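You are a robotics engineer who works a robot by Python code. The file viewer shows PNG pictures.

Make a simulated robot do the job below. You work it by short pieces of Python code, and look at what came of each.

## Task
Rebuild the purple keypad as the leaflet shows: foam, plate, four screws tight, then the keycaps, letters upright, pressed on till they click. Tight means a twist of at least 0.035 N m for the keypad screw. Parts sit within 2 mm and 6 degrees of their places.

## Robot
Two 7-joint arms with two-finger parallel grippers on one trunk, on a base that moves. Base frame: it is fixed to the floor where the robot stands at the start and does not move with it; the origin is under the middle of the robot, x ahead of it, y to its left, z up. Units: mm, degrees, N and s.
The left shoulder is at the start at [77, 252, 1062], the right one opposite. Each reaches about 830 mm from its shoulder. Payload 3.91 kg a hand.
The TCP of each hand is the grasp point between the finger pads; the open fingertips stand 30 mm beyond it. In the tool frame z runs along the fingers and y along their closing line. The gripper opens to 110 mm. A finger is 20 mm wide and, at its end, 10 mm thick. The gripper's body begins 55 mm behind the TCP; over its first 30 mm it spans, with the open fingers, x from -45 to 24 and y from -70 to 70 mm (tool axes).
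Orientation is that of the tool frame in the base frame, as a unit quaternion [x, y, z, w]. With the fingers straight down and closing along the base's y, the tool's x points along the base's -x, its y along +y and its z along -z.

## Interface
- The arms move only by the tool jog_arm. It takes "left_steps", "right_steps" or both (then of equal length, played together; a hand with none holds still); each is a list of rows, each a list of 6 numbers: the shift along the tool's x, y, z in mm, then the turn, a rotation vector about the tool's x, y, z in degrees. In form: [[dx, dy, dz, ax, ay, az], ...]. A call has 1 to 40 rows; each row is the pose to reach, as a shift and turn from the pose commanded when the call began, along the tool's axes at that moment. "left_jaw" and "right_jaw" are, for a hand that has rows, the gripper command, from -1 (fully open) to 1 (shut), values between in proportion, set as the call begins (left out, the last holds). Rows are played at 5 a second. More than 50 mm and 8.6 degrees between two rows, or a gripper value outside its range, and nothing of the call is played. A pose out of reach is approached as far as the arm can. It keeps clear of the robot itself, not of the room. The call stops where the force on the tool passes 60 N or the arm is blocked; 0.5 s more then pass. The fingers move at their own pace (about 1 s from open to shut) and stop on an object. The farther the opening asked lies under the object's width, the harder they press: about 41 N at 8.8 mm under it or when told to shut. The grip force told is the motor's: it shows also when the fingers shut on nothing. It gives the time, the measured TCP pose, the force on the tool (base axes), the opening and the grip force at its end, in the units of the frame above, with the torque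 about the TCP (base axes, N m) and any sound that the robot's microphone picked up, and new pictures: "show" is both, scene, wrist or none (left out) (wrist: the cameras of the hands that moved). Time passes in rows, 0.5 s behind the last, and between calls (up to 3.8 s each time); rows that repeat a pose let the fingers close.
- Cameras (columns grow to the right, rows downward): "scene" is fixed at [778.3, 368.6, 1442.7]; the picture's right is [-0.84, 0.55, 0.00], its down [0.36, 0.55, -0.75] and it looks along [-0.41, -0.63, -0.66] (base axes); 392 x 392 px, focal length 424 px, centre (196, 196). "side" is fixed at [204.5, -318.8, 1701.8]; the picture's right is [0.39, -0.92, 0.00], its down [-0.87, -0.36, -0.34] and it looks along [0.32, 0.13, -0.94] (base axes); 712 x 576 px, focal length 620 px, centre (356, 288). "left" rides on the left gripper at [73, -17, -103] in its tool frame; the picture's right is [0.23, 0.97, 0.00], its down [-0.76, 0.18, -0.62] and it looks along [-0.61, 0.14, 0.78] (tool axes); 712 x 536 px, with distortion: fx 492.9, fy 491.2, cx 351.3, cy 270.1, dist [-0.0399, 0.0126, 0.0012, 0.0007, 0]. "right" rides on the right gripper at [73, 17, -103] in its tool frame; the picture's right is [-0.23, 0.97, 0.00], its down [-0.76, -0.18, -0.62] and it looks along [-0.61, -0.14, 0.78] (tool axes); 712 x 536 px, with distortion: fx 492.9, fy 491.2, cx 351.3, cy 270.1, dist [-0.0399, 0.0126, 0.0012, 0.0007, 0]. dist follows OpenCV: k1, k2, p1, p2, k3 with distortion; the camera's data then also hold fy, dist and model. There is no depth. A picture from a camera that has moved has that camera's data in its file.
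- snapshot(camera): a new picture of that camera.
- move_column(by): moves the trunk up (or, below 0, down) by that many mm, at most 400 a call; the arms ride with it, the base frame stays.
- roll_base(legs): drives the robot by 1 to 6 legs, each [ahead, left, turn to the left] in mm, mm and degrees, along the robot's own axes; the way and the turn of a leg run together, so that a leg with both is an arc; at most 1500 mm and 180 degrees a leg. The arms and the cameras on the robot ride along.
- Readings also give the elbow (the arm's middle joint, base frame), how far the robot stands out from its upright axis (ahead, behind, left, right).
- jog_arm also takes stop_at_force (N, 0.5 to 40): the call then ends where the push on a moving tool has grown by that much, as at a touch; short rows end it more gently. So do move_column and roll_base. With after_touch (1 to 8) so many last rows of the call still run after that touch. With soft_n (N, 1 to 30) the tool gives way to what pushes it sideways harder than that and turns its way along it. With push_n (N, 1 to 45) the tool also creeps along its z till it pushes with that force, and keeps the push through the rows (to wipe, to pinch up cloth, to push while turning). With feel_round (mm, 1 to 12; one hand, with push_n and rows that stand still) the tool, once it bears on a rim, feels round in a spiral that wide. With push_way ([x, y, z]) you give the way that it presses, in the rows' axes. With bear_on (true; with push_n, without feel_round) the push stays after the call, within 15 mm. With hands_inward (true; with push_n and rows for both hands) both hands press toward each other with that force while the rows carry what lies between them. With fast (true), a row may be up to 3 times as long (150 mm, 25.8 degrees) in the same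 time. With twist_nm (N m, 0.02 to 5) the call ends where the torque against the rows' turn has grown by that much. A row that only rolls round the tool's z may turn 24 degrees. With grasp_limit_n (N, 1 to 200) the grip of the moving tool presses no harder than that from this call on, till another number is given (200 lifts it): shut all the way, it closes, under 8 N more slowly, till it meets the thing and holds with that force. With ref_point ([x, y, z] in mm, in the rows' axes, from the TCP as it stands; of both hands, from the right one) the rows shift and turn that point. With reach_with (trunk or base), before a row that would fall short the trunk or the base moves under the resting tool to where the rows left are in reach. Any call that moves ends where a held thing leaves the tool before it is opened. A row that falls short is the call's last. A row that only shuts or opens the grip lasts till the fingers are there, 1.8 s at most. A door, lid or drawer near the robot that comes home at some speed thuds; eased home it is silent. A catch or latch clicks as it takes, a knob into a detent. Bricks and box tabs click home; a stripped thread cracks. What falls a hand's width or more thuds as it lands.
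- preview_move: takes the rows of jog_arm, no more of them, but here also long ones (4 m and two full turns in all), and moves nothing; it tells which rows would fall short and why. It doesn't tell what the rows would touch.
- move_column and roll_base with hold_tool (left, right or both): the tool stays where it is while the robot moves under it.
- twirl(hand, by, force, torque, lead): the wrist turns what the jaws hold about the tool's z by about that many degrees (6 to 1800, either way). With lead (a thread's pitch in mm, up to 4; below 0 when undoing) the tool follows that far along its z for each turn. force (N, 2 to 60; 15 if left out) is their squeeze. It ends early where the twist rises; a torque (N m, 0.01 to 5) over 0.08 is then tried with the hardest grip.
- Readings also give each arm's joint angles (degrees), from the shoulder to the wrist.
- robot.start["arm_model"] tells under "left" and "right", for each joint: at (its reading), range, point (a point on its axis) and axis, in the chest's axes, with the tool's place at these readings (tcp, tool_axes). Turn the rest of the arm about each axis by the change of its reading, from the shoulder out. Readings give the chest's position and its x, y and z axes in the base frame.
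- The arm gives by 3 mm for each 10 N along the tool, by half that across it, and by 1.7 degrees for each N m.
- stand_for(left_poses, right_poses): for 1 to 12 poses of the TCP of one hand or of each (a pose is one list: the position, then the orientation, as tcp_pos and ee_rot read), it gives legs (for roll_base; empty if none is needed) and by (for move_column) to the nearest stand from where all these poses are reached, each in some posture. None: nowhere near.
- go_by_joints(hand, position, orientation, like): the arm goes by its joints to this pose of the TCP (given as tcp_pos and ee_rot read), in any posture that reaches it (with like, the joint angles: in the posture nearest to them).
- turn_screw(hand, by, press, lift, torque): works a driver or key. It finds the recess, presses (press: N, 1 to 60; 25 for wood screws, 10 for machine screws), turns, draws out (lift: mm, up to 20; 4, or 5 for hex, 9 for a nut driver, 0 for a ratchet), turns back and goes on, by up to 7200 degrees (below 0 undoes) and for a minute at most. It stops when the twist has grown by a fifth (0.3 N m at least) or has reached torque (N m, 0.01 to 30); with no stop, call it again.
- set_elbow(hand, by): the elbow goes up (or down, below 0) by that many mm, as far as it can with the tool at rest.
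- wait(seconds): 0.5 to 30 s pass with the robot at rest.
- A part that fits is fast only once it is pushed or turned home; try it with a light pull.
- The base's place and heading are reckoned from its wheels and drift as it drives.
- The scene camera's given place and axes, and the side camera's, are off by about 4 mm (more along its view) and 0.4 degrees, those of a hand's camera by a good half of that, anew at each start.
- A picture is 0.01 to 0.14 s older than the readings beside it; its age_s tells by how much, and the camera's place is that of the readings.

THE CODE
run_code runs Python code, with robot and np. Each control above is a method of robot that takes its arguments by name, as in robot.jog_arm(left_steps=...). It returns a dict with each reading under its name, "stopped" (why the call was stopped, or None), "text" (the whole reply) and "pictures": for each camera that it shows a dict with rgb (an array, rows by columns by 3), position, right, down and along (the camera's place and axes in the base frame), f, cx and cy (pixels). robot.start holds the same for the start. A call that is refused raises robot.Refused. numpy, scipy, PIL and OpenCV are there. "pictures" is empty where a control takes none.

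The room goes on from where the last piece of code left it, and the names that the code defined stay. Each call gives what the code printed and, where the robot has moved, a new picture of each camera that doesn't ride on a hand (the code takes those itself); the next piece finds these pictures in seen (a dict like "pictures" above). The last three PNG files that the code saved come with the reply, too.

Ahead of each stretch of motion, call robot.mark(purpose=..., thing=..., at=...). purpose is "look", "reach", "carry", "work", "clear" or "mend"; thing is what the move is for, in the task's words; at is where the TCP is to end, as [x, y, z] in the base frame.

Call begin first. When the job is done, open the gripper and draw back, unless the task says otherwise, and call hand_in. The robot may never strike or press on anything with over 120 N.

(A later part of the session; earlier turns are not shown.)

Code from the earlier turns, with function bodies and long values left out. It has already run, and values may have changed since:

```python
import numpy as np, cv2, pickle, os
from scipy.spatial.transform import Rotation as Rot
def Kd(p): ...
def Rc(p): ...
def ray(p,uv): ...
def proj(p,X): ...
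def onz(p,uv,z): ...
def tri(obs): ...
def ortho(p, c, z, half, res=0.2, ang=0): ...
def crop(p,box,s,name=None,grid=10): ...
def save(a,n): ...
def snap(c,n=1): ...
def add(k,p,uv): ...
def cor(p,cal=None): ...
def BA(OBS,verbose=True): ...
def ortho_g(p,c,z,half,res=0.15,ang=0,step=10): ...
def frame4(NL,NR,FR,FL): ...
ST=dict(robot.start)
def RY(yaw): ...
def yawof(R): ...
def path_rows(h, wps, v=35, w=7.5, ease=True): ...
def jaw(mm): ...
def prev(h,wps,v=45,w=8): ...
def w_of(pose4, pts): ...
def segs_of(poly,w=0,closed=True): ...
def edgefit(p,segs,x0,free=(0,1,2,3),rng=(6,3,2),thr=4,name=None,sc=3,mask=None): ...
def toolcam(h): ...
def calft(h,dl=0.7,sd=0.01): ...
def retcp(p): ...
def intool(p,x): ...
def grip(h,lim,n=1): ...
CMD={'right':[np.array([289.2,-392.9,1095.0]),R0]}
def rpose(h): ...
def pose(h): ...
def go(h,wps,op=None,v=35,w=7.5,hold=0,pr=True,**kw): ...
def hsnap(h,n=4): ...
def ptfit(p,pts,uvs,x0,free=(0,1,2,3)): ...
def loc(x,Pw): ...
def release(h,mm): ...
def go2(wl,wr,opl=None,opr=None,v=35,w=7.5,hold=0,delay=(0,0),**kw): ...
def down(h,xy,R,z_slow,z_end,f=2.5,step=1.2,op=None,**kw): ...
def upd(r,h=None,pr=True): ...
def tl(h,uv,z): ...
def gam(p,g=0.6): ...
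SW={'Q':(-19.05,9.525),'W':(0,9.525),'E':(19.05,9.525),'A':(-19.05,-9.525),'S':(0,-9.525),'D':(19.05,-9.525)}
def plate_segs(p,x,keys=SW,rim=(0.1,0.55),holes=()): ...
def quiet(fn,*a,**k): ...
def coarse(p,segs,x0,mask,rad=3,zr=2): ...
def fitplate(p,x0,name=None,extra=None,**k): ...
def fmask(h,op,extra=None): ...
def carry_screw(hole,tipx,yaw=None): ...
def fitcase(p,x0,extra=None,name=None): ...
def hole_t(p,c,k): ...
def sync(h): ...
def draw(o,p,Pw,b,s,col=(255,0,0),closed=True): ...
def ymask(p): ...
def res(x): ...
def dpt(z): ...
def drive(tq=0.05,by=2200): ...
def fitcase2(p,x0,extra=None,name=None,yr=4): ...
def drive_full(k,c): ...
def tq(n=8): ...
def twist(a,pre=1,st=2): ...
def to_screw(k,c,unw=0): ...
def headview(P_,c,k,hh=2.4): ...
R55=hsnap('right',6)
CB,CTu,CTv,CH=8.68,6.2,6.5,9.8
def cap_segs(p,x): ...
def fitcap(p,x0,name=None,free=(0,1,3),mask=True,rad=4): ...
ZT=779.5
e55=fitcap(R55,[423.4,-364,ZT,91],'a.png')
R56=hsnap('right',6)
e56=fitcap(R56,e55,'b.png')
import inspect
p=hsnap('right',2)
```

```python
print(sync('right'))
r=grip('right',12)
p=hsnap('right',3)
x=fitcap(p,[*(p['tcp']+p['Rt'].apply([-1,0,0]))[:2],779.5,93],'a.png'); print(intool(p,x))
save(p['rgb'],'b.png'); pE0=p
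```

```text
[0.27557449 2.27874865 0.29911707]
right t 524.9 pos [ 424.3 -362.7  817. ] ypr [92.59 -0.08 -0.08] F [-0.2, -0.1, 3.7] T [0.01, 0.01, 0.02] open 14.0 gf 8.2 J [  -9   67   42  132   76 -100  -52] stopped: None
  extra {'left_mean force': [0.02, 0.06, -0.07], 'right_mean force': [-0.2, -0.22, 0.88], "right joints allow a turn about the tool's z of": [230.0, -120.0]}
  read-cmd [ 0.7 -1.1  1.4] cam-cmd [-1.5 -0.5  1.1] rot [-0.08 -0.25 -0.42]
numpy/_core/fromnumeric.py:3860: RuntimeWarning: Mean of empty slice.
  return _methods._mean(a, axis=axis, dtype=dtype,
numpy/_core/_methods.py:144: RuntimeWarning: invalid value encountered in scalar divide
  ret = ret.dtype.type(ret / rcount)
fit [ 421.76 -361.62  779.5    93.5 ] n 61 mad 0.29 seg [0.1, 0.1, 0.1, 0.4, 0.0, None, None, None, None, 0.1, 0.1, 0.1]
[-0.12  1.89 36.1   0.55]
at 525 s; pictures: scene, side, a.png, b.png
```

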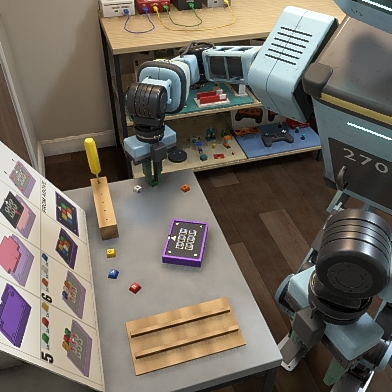

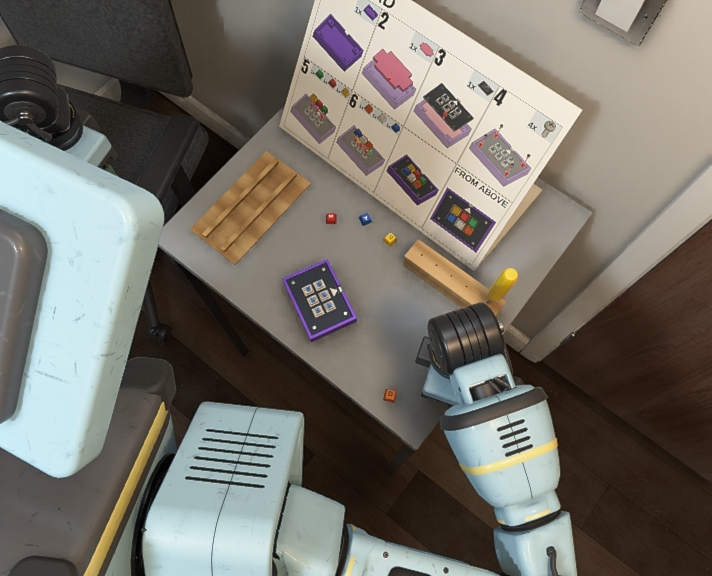

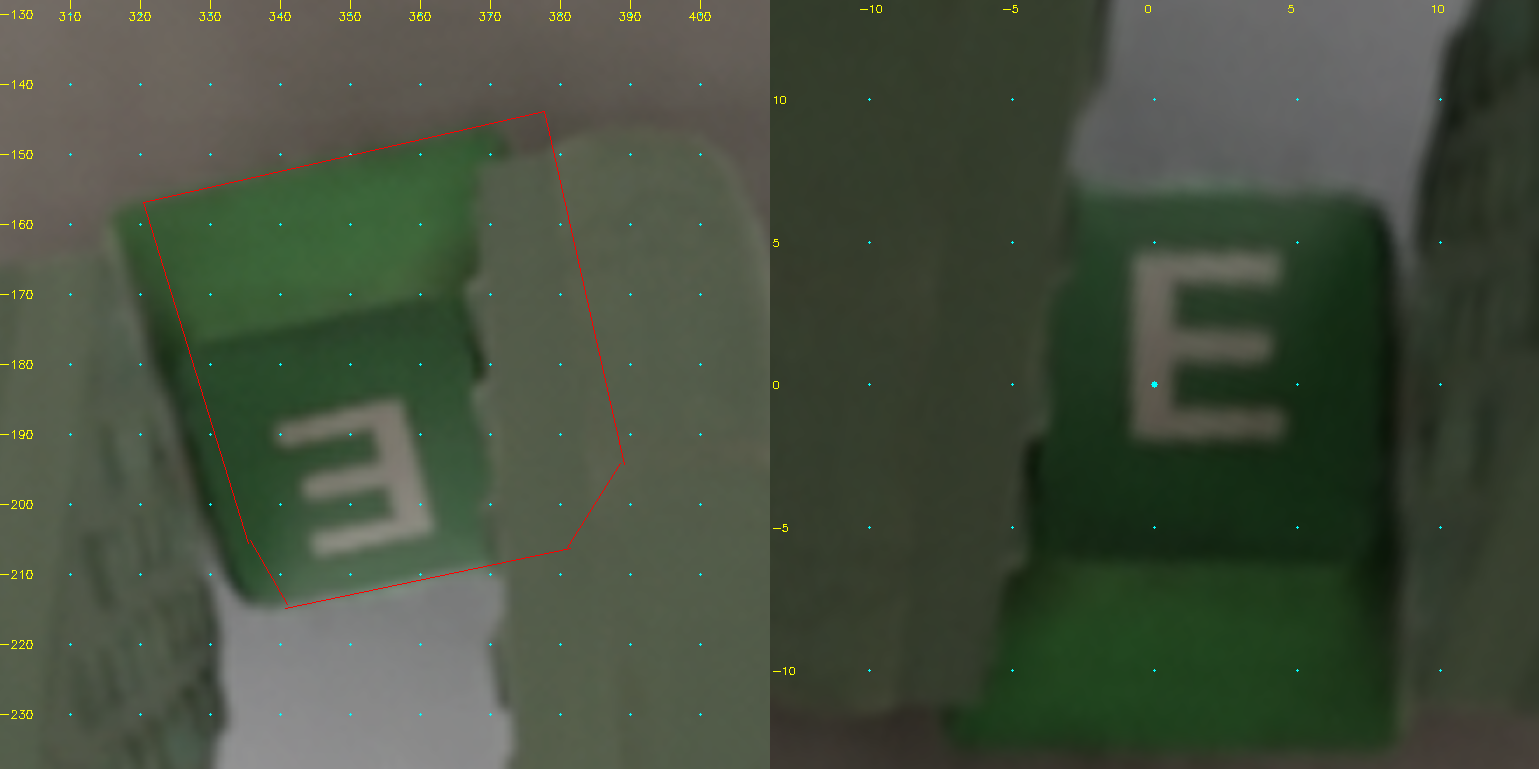

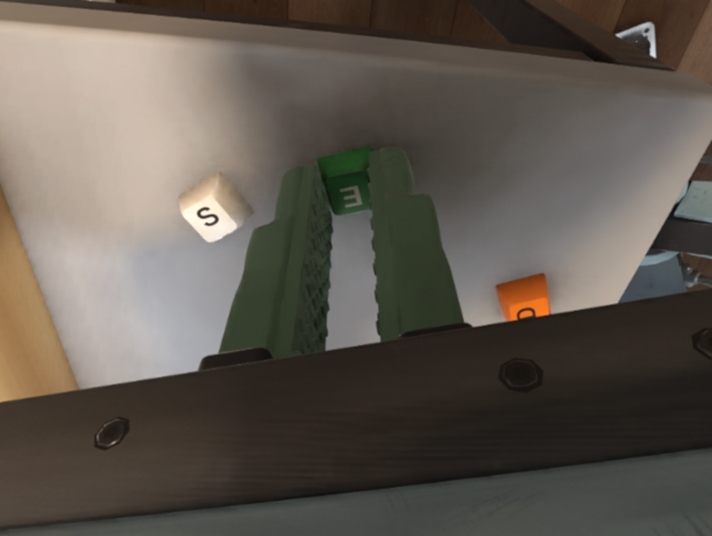

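```python
KP=np.array([465.4,-147.1,796.8,-42.15]); KP[:3]=w_of(KP,[-0.7,0,0])
tg=w_of(KP,[*SW['E'],0]); print(tg)
robot.mark(purpose='carry',thing='green keycap',at=[float(tg[0]),float(tg[1]),840.])
p0,R0=pose('right')
r=go('right',[(p0+[0,0,14],R0)],v=7,hold=1)
p=hsnap('right',3); pE1=p
o=np.hstack([crop(gam(q,.7),(300,130,410,240),7) for q in (pE0,pE1)]); save(o,'a.png')
prev('right',[(p0+[0,0,55],R0),(np.r_[tg[:2],866],KP[3])])
```

```text
[ 460.1475392  -167.09649421  796.8       ]
right t 525.9 pos [ 422.8 -362.3  828.9] ypr [-0.36 -0.08  0.08] F [0.1, 0.1, -0.1] T [0.01, 0.0, 0.01] open 0.0 gf 9.4 J [  -8   67   44  132   77 -102  -52] stopped: stopped in row 4 (right hand): the held thing left the tool; the commanded pose is now the measured one
  extra {"right joints allow a turn about the tool's z of": [220.0, -120.0]}
  read-cmd [0. 0. 0.] cam-cmd [-0.1 -1.3  0.6] rot [-0.   -0.16 -0.51]
every row is in reach
at 526 s; pictures: scene, side, a.png
```

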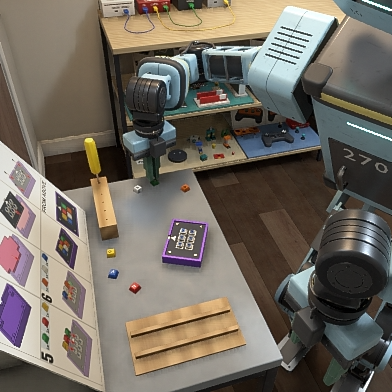

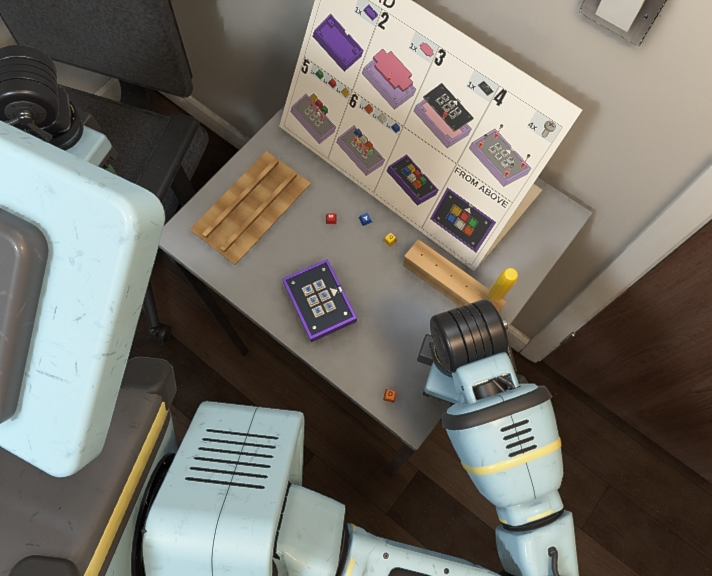

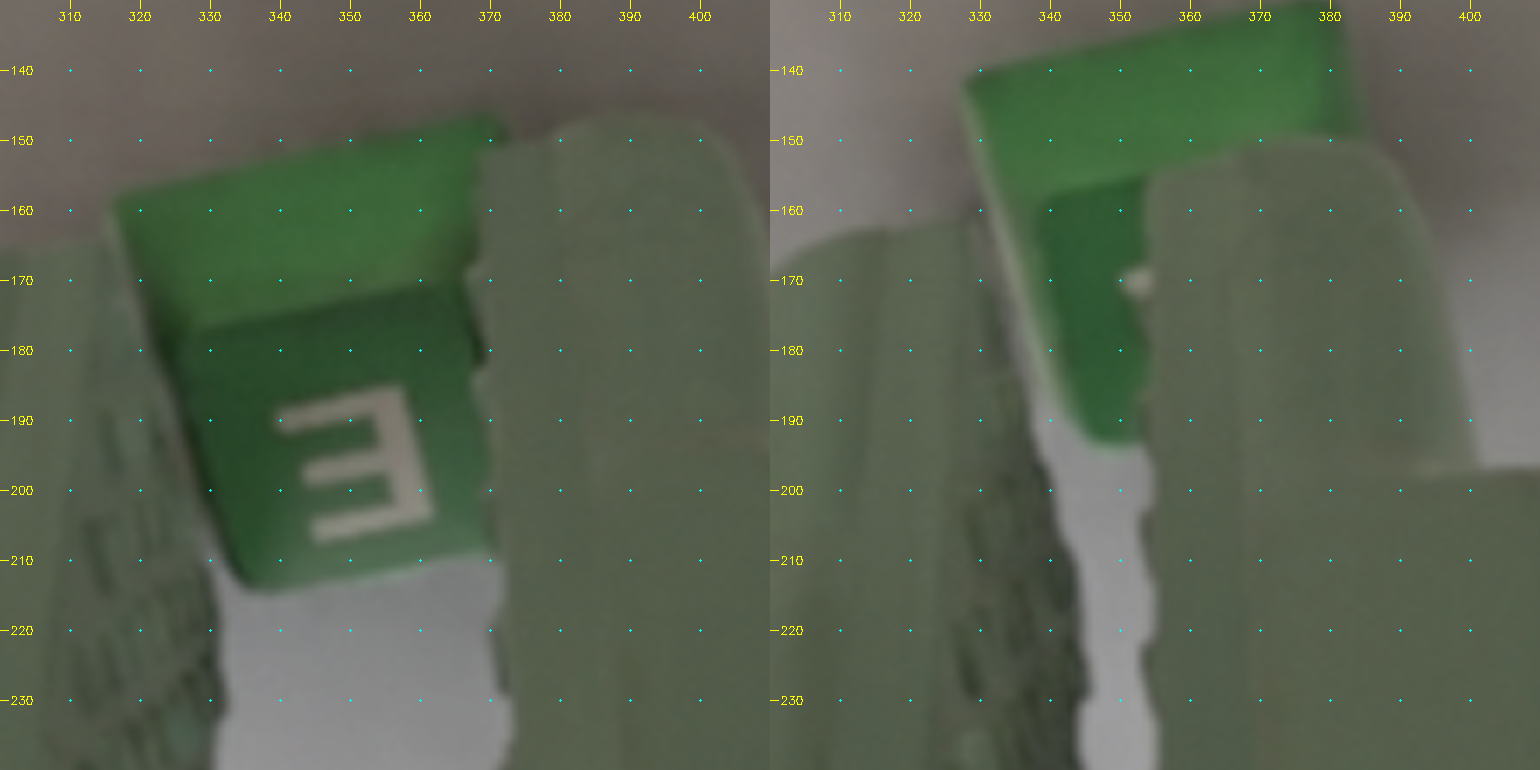

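```python
R0=Rot.from_quat([0,1,0,0])
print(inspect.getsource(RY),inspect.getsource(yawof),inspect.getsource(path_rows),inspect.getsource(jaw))
print(yawof(rpose('right')[1]), CMD['right'][0])
print(r['text'])
p=hsnap('right',8)
o=np.hstack([crop(p,(170,130,280,240),7),crop(pE0,(160,150,270,260),7)]); save(o,'a.png'); save(p['rgb'],'b.png')
print({k:v for k,v in robot.start.items() if k not in('pictures','text','arm_model')})
```

```text
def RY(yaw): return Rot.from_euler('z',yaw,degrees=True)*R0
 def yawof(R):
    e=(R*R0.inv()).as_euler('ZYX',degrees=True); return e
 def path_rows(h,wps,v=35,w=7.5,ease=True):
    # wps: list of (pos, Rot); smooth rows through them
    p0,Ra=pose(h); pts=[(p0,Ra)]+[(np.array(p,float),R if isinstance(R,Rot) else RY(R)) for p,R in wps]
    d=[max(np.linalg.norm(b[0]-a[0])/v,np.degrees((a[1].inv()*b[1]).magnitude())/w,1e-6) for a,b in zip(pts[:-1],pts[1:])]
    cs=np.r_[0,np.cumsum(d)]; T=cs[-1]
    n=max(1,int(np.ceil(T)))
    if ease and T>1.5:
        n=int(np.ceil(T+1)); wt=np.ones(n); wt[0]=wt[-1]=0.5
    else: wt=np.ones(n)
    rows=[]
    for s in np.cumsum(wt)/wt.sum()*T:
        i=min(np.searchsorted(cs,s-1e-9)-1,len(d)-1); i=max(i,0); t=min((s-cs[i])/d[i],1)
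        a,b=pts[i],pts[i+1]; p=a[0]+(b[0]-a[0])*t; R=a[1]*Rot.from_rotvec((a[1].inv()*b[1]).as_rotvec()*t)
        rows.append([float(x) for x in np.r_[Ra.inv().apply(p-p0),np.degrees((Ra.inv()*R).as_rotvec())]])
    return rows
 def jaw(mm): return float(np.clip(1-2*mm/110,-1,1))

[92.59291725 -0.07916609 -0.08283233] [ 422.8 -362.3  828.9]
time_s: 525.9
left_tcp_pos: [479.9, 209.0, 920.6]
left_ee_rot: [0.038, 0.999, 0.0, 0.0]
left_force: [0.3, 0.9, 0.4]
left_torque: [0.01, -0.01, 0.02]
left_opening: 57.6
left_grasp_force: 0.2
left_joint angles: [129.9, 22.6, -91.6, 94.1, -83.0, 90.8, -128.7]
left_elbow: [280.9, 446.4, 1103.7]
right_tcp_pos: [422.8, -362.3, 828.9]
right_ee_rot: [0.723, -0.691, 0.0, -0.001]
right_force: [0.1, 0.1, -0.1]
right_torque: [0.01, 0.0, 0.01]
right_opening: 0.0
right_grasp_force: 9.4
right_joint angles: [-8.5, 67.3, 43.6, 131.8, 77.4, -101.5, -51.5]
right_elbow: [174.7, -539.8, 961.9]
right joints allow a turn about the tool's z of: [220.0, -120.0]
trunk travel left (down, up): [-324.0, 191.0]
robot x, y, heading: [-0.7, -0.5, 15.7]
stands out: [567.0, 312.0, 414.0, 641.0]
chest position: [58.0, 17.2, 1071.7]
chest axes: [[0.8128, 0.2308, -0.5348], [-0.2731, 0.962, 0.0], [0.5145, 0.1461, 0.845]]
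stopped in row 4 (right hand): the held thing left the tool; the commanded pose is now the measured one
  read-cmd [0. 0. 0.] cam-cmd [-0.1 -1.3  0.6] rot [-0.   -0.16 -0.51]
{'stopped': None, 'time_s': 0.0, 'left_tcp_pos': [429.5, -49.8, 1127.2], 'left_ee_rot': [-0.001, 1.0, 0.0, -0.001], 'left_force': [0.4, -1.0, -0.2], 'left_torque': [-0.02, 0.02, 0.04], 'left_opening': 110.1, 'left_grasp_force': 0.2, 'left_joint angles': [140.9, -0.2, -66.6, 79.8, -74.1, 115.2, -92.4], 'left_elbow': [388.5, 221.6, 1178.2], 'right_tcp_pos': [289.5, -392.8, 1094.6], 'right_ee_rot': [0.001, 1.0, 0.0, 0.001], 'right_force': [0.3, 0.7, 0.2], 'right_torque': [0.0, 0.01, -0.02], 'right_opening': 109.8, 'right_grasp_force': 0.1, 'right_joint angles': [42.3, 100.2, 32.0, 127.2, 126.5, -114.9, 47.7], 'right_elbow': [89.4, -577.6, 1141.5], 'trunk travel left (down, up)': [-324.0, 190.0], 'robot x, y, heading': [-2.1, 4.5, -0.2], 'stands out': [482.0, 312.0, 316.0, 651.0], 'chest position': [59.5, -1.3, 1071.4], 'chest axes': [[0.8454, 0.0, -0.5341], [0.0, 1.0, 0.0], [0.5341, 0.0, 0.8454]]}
at 526 s; pictures: a.png, b.png
```

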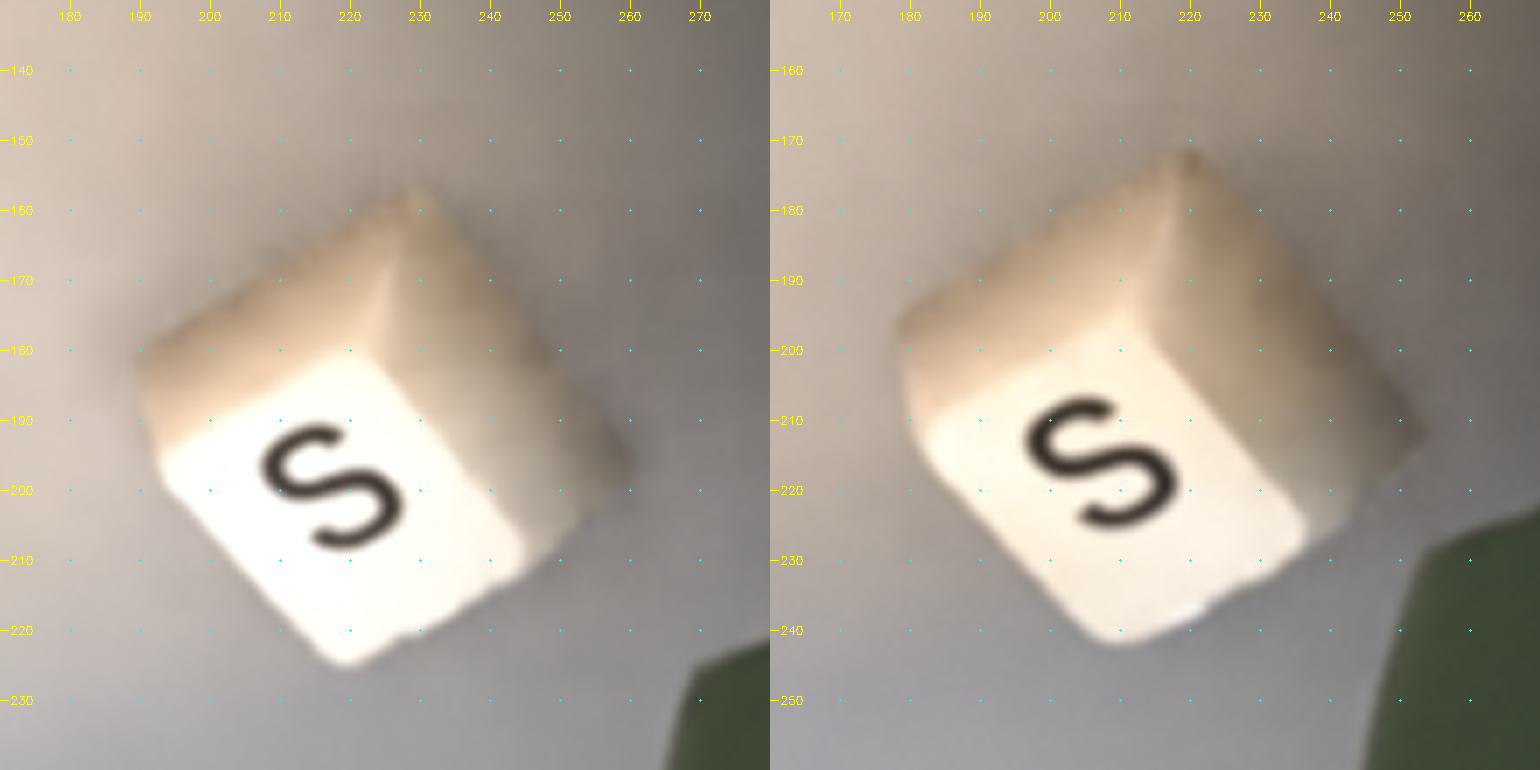

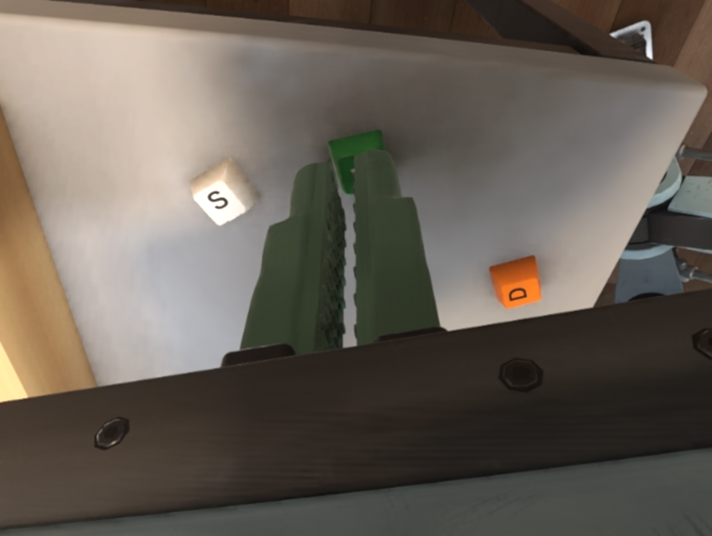

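```python
robot.mark(purpose='mend',thing='green keycap',at=[423.,-362.,811.])
p0,Ra=pose('right')
r=go('right',[(p0+[0.4,0,-4],Ra)],op=25,v=2,grasp_limit_n=200)
p=hsnap('right',3)
x=fitcap(p,[*p['tcp'][:2],779.5,93],'a.png'); print(intool(p,x))
r=down('right',x[:2],RY(x[3]),813.5,808.5,f=1.5,step=0.7)
p=hsnap('right',3); pE2=p
x=fitcap(p,[*p['tcp'][:2],779.5,93],'b.png'); print(intool(p,x))
```

```text
right t 527.2 pos [ 425.8 -363.4  825.7] ypr [92.43  0.    0.  ] F [-0.5, 0.7, -0.8] T [0.0, 0.01, 0.0] open 25.0 gf 0.2 J [  -9   67   43  132   77 -101  -52] stopped: None
  extra {"right joints allow a turn about the tool's z of": [220.0, -120.0]}
  read-cmd [ 2.6 -1.1  0.8] cam-cmd [ 0.7 -0.8  1.3] rot [ 0.11 -0.22 -0.59]
fit [ 419.09 -361.38  779.5    93.88] n 108 mad 0.23 seg [0.1, 0.1, 0.1, 0.1, -0.5, 0.7, 0.7, 0.7, None, 0.1, 0.1, 0.1]
[-1.13  4.05 45.4   0.92]
right t 529.9 pos [ 420.1 -362.8  810.2] ypr [93.24  0.08 -0.08] F [-0.8, -0.6, 0.4] T [-0.03, 0.01, -0.02] open 25.0 gf 0.0 J [-10  66  41 132  75 -99 -53] stopped: stopped in row 10 (right hand): the force on the tool changed by as much as was asked; the commanded pose now lies on the row's line, as far along as the tool got
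  extra {"right joints allow a turn about the tool's z of": [230.0, -120.0]}
  rows z [821.1 817.3 813.5 812.8 812.1 811.4 810.7 810.  809.3 808.6]
  read-cmd [ 1.  -1.4  0. ] cam-cmd [-0.4  0.3 -2. ] rot [ 0.12 -0.15 -0.68]
fit [ 419.58 -361.1   779.5    94.42] n 139 mad 0.35 seg [-0.1, -0.1, -0.1, -0.0, 0.1, -0.1, -0.1, -0.1, 0.8, -0.0, -0.0, -0.0]
[-0.25 -0.51 30.7   0.54]
at 530 s; pictures: scene, side, a.png, b.png
```

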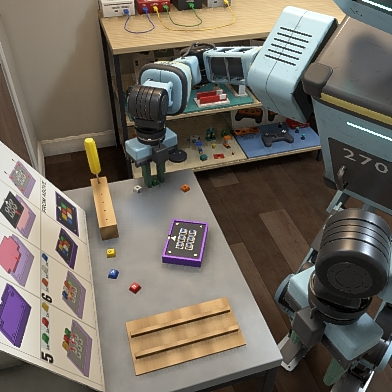

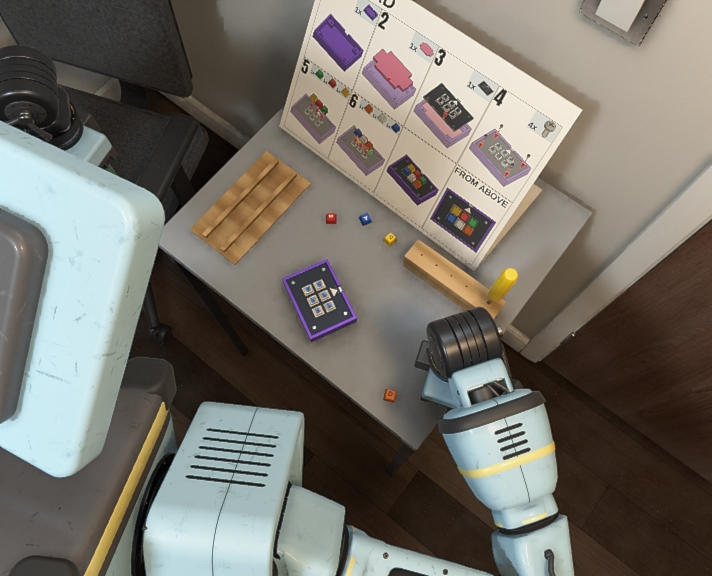

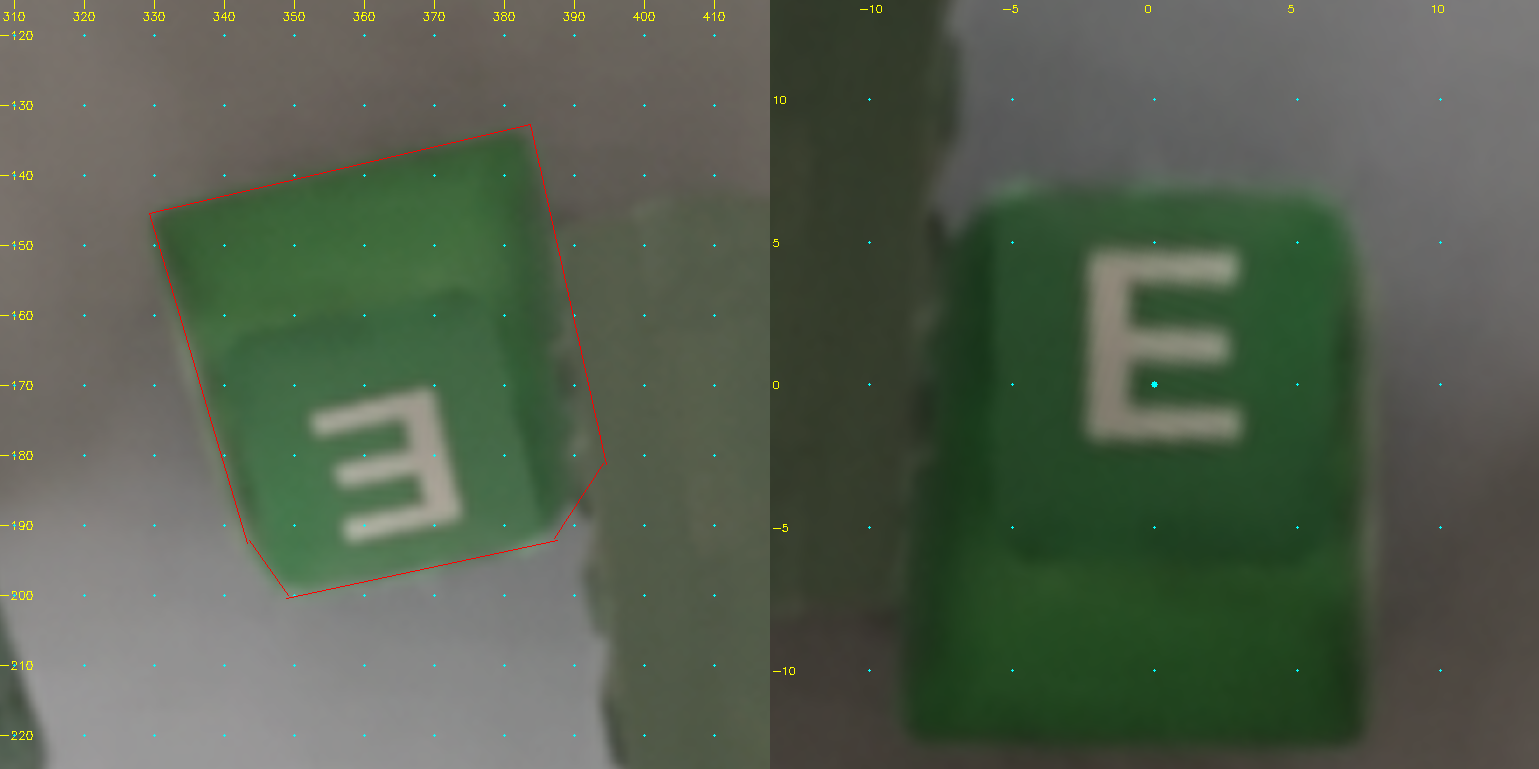

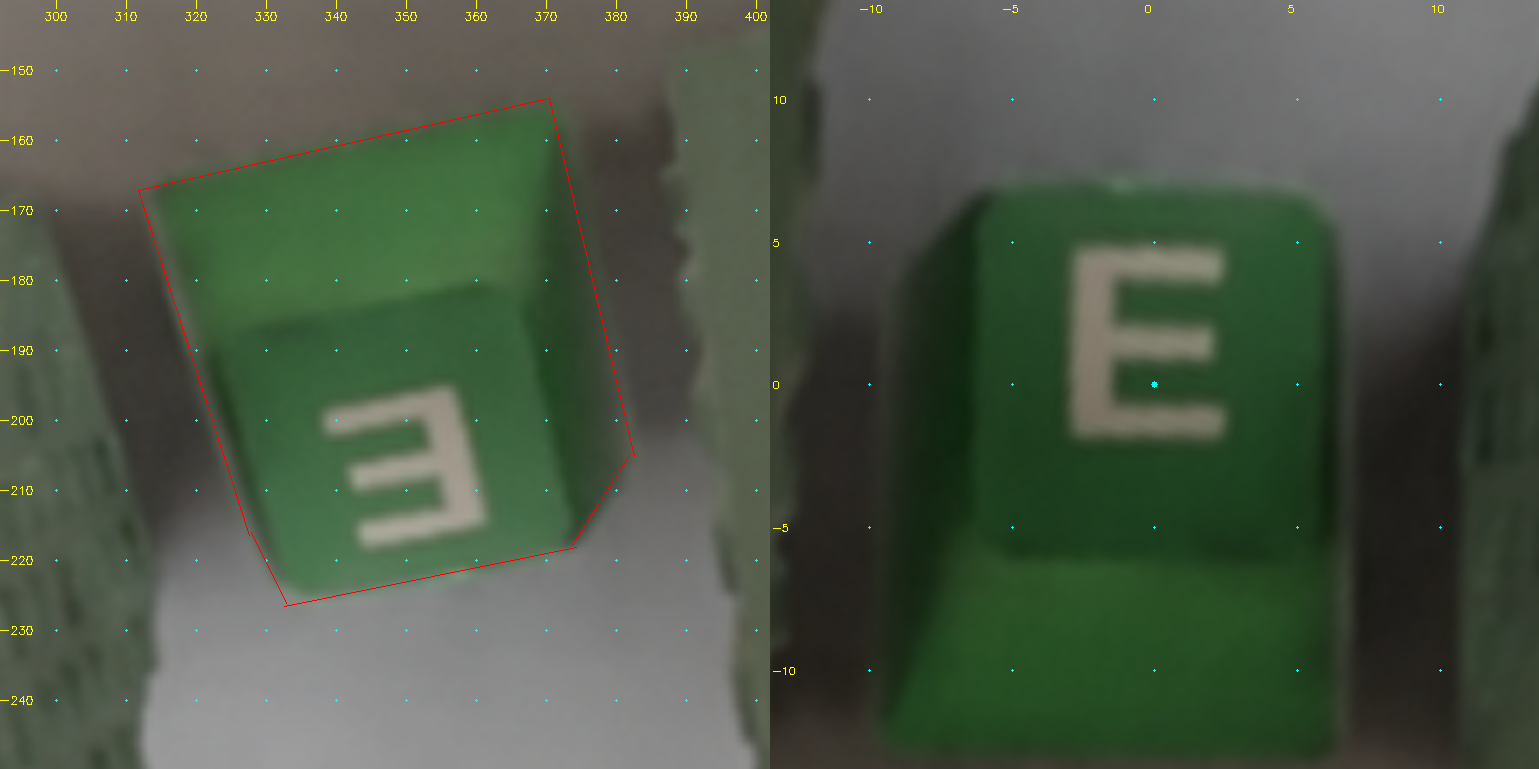

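```python
r=grip('right',4)
r=upd(robot.wait(seconds=0.6),'right')
p=hsnap('right',2); pE3=p
o=np.hstack([crop(gam(q,.7),(300,130,410,240),7) for q in (pE2,pE3)]); save(o,'a.png')
```

```text
right t 530.9 pos [ 421.6 -362.6  811.7] ypr [93.24  0.09 -0.24] F [-0.2, 1.0, 4.4] T [-0.01, 0.0, 0.01] open 16.8 gf 6.9 J [-10  66  41 132  75 -99 -53] stopped: None
  extra {'left_mean force': [0.1, -0.02, -0.08], 'right_mean force': [-0.27, 0.2, 1.58], "right joints allow a turn about the tool's z of": [230.0, -120.0]}
right t 531.5 pos [ 421.6 -362.6  811.7] ypr [93.24  0.09 -0.24] F [0.0, -0.1, 4.3] T [-0.02, 0.05, 0.02] open 16.8 gf 7.0 J [-10  66  41 132  75 -99 -53] stopped: None
  extra {'left_mean force': [-0.08, 0.12, 0.37], 'right_mean force': [-0.13, 0.12, 4.1]}
  read-cmd [ 2.5 -1.2  1.5] cam-cmd [ 0.8 -1.8  0.8] rot [ 0.04 -0.18 -0.58]
at 531 s; pictures: scene, side, a.png
```

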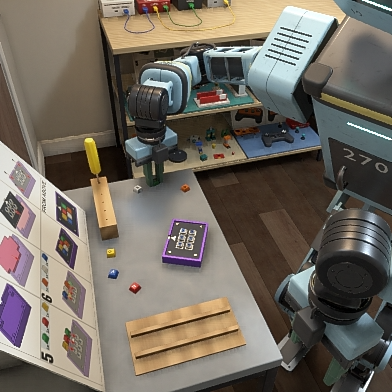

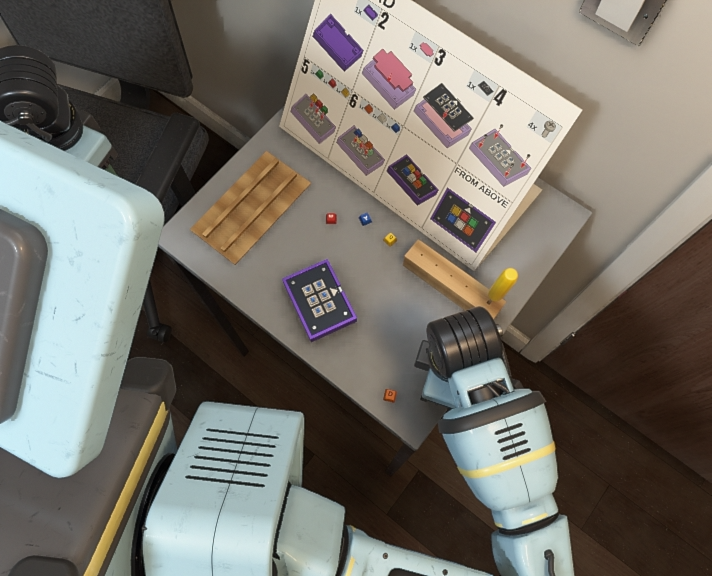

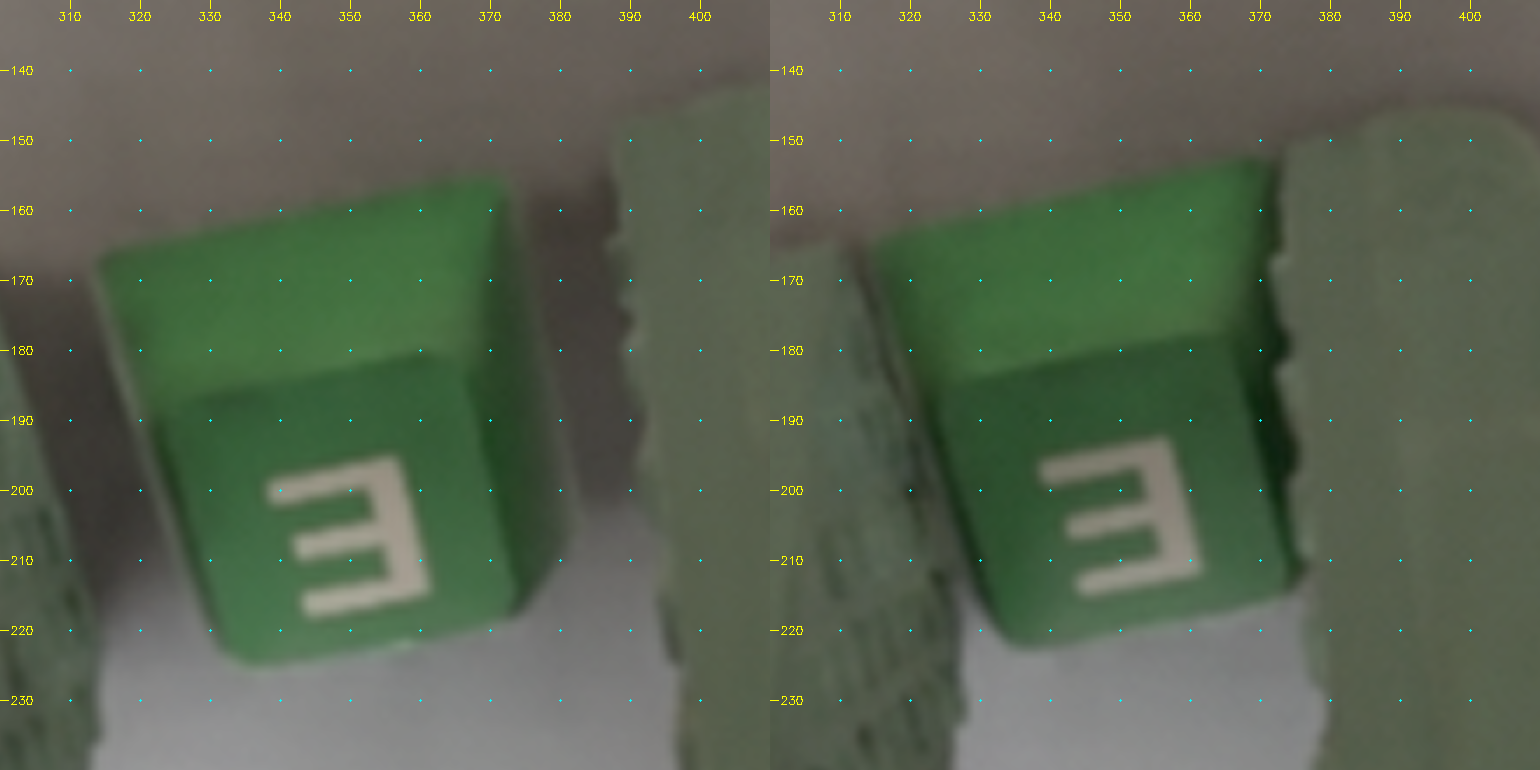

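```python
p0,Ra=pose('right')
r=go('right',[(p0+[0,0,1.5],Ra)],hold=1,grasp_limit_n=1,right_jaw=1.0)
r=go('right',[(p0+[0,0,6],Ra)],v=3)
pa=hsnap('right',1)
r=upd(robot.wait(seconds=0.6),'right')
pb=hsnap('right',1)
o=np.hstack([crop(gam(q,.7),(300,130,390,240),6) for q in (pE3,pa,pb)]); save(o,'a.png')
```

```text
right t 532.1 pos [ 420.  -363.   813.3] ypr [93.24  0.09 -0.24] F [-0.5, -0.3, 2.3] T [-0.01, 0.0, 0.01] open 16.7 gf 3.5 J [-10  66  41 132  75 -99 -53] stopped: None
  extra {"right joints allow a turn about the tool's z of": [230.0, -120.0]}
right t 533.4 pos [ 419.7 -361.6  818.7] ypr [93.24  0.01 -0.32] F [-0.3, -0.1, 5.3] T [0.01, -0.07, -0.01] open 12.0 gf 2.6 J [  -9   66   43  132   76 -100  -52] stopped: None
  extra {"right joints allow a turn about the tool's z of": [230.0, -120.0]}
  read-cmd [ 0.6 -0.2  2.5] cam-cmd [-0.3 -1.9  2.1] rot [ 0.02 -0.47 -0.57]
right t 534.1 pos [ 419.3 -361.4  818.6] ypr [93.24  0.01 -0.32] F [-0.8, -1.9, 7.2] T [-0.03, 0.01, -0.01] open 4.5 gf 1.4 J [  -9   66   43  132   76 -100  -52] stopped: None
  extra {'left_mean force': [0.14, -0.23, -0.11], 'right_mean force': [-0.47, -0.51, 7.23]}
  read-cmd [ 0.2 -0.   2.4] cam-cmd [-0.3 -1.8  2.1] rot [ 0.02 -0.46 -0.58]
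at 534 s; pictures: scene, side, a.png
```

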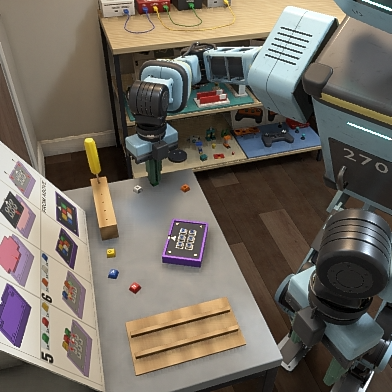

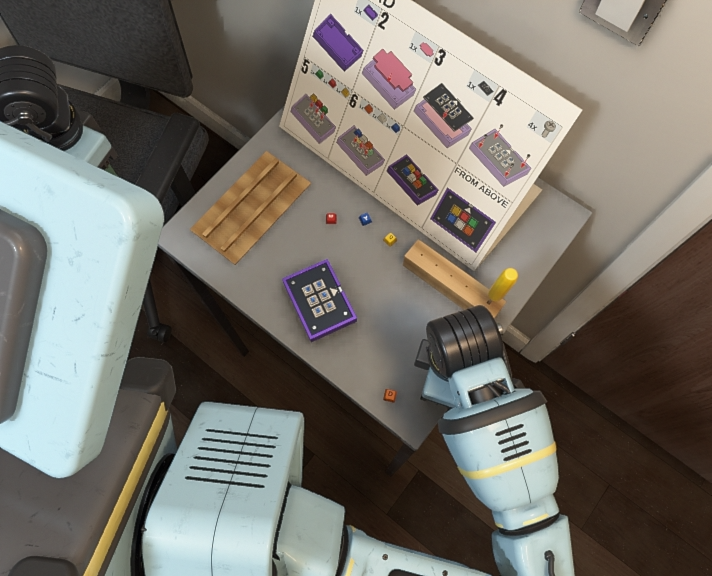

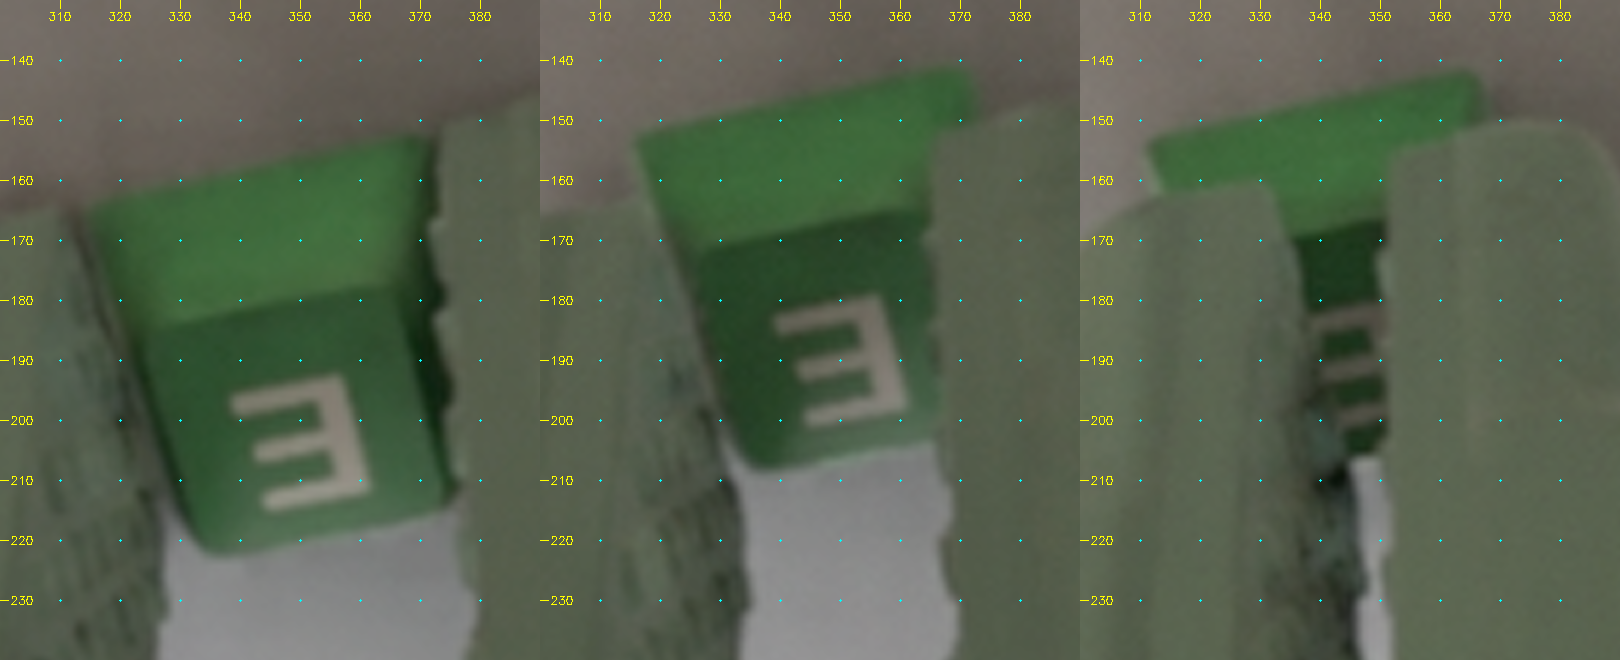

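```python
p=hsnap('right',4); pc=p
save(crop(gam(p,.7),(0,0,712,330),2,None,40),'a.png')
s=seen['side']
save(crop(s,(140,130,600,470),3,None,20),'b.png')
print(ST['right_opening'])
```

```text
read-cmd [ 0.2 -0.   2.4] cam-cmd [-0.3 -1.8  2.1] rot [ 0.02 -0.46 -0.58]
4.5
at 534 s; pictures: a.png, b.png
```

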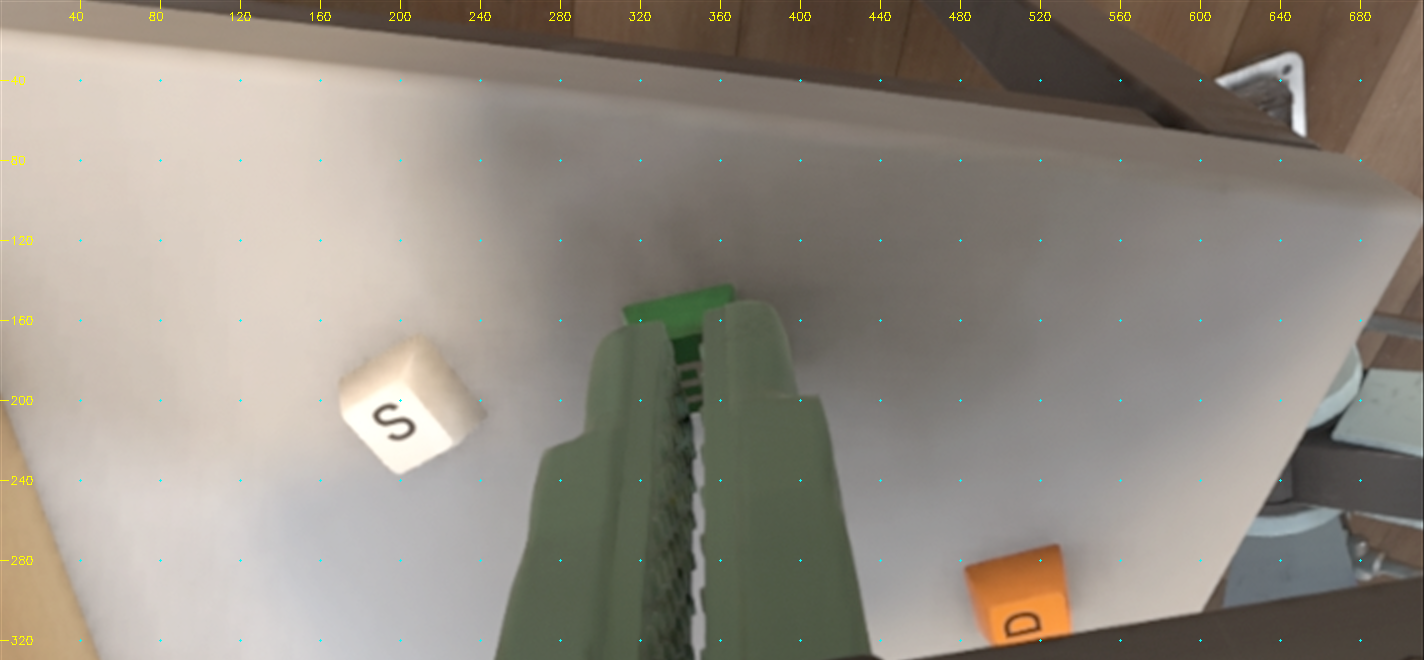

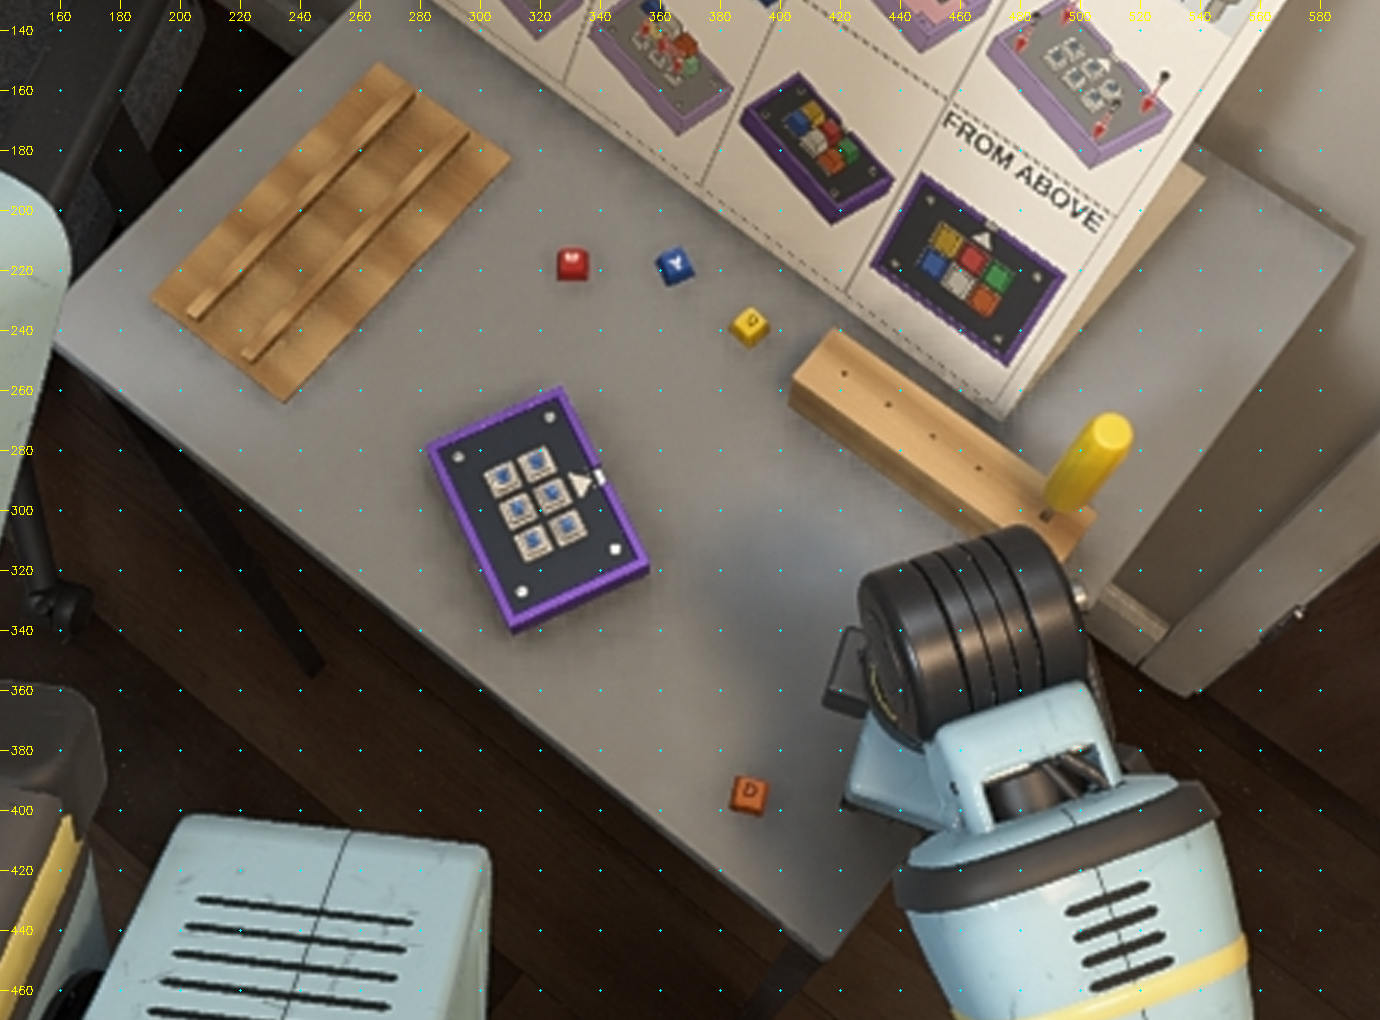

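```python
e1=onz(cor(pc),(40,20),ZT-2.2); e2=onz(cor(pc),(640,98),ZT-2.2); print(e1,e2,np.degrees(np.arctan2(*(e1-e2)[1::-1])))
p0,Ra=pose('right')
r=go('right',[(p0+Ra.apply([6,0,0]),Ra)],v=3)
pd_=hsnap('right',2)
o=np.vstack([crop(gam(q,.7),(150,120,560,250),3.5,None,20) for q in (pc,pd_)]); save(o,'a.png')
```

```text
[ 491.0087869  -418.16746387  777.3       ] [ 333.98777172 -371.79340977  777.3       ] -16.453799838070527
right t 535.4 pos [ 418.8 -367.4  818.9] ypr [93.32  0.   -0.16] F [-0.2, -0.3, -0.7] T [0.0, 0.0, -0.01] open 0.1 gf 23.1 J [ -10   66   43  132   76 -101  -53] stopped: stopped in row 4 (right hand): the held thing left the tool; the commanded pose is now the measured one
  extra {"right joints allow a turn about the tool's z of": [230.0, -120.0]}
  read-cmd [0. 0. 0.] cam-cmd [-0.2  0.6 -0.3] rot [-0.03 -0.25 -0.67]
at 535 s; pictures: scene, side, a.png
```

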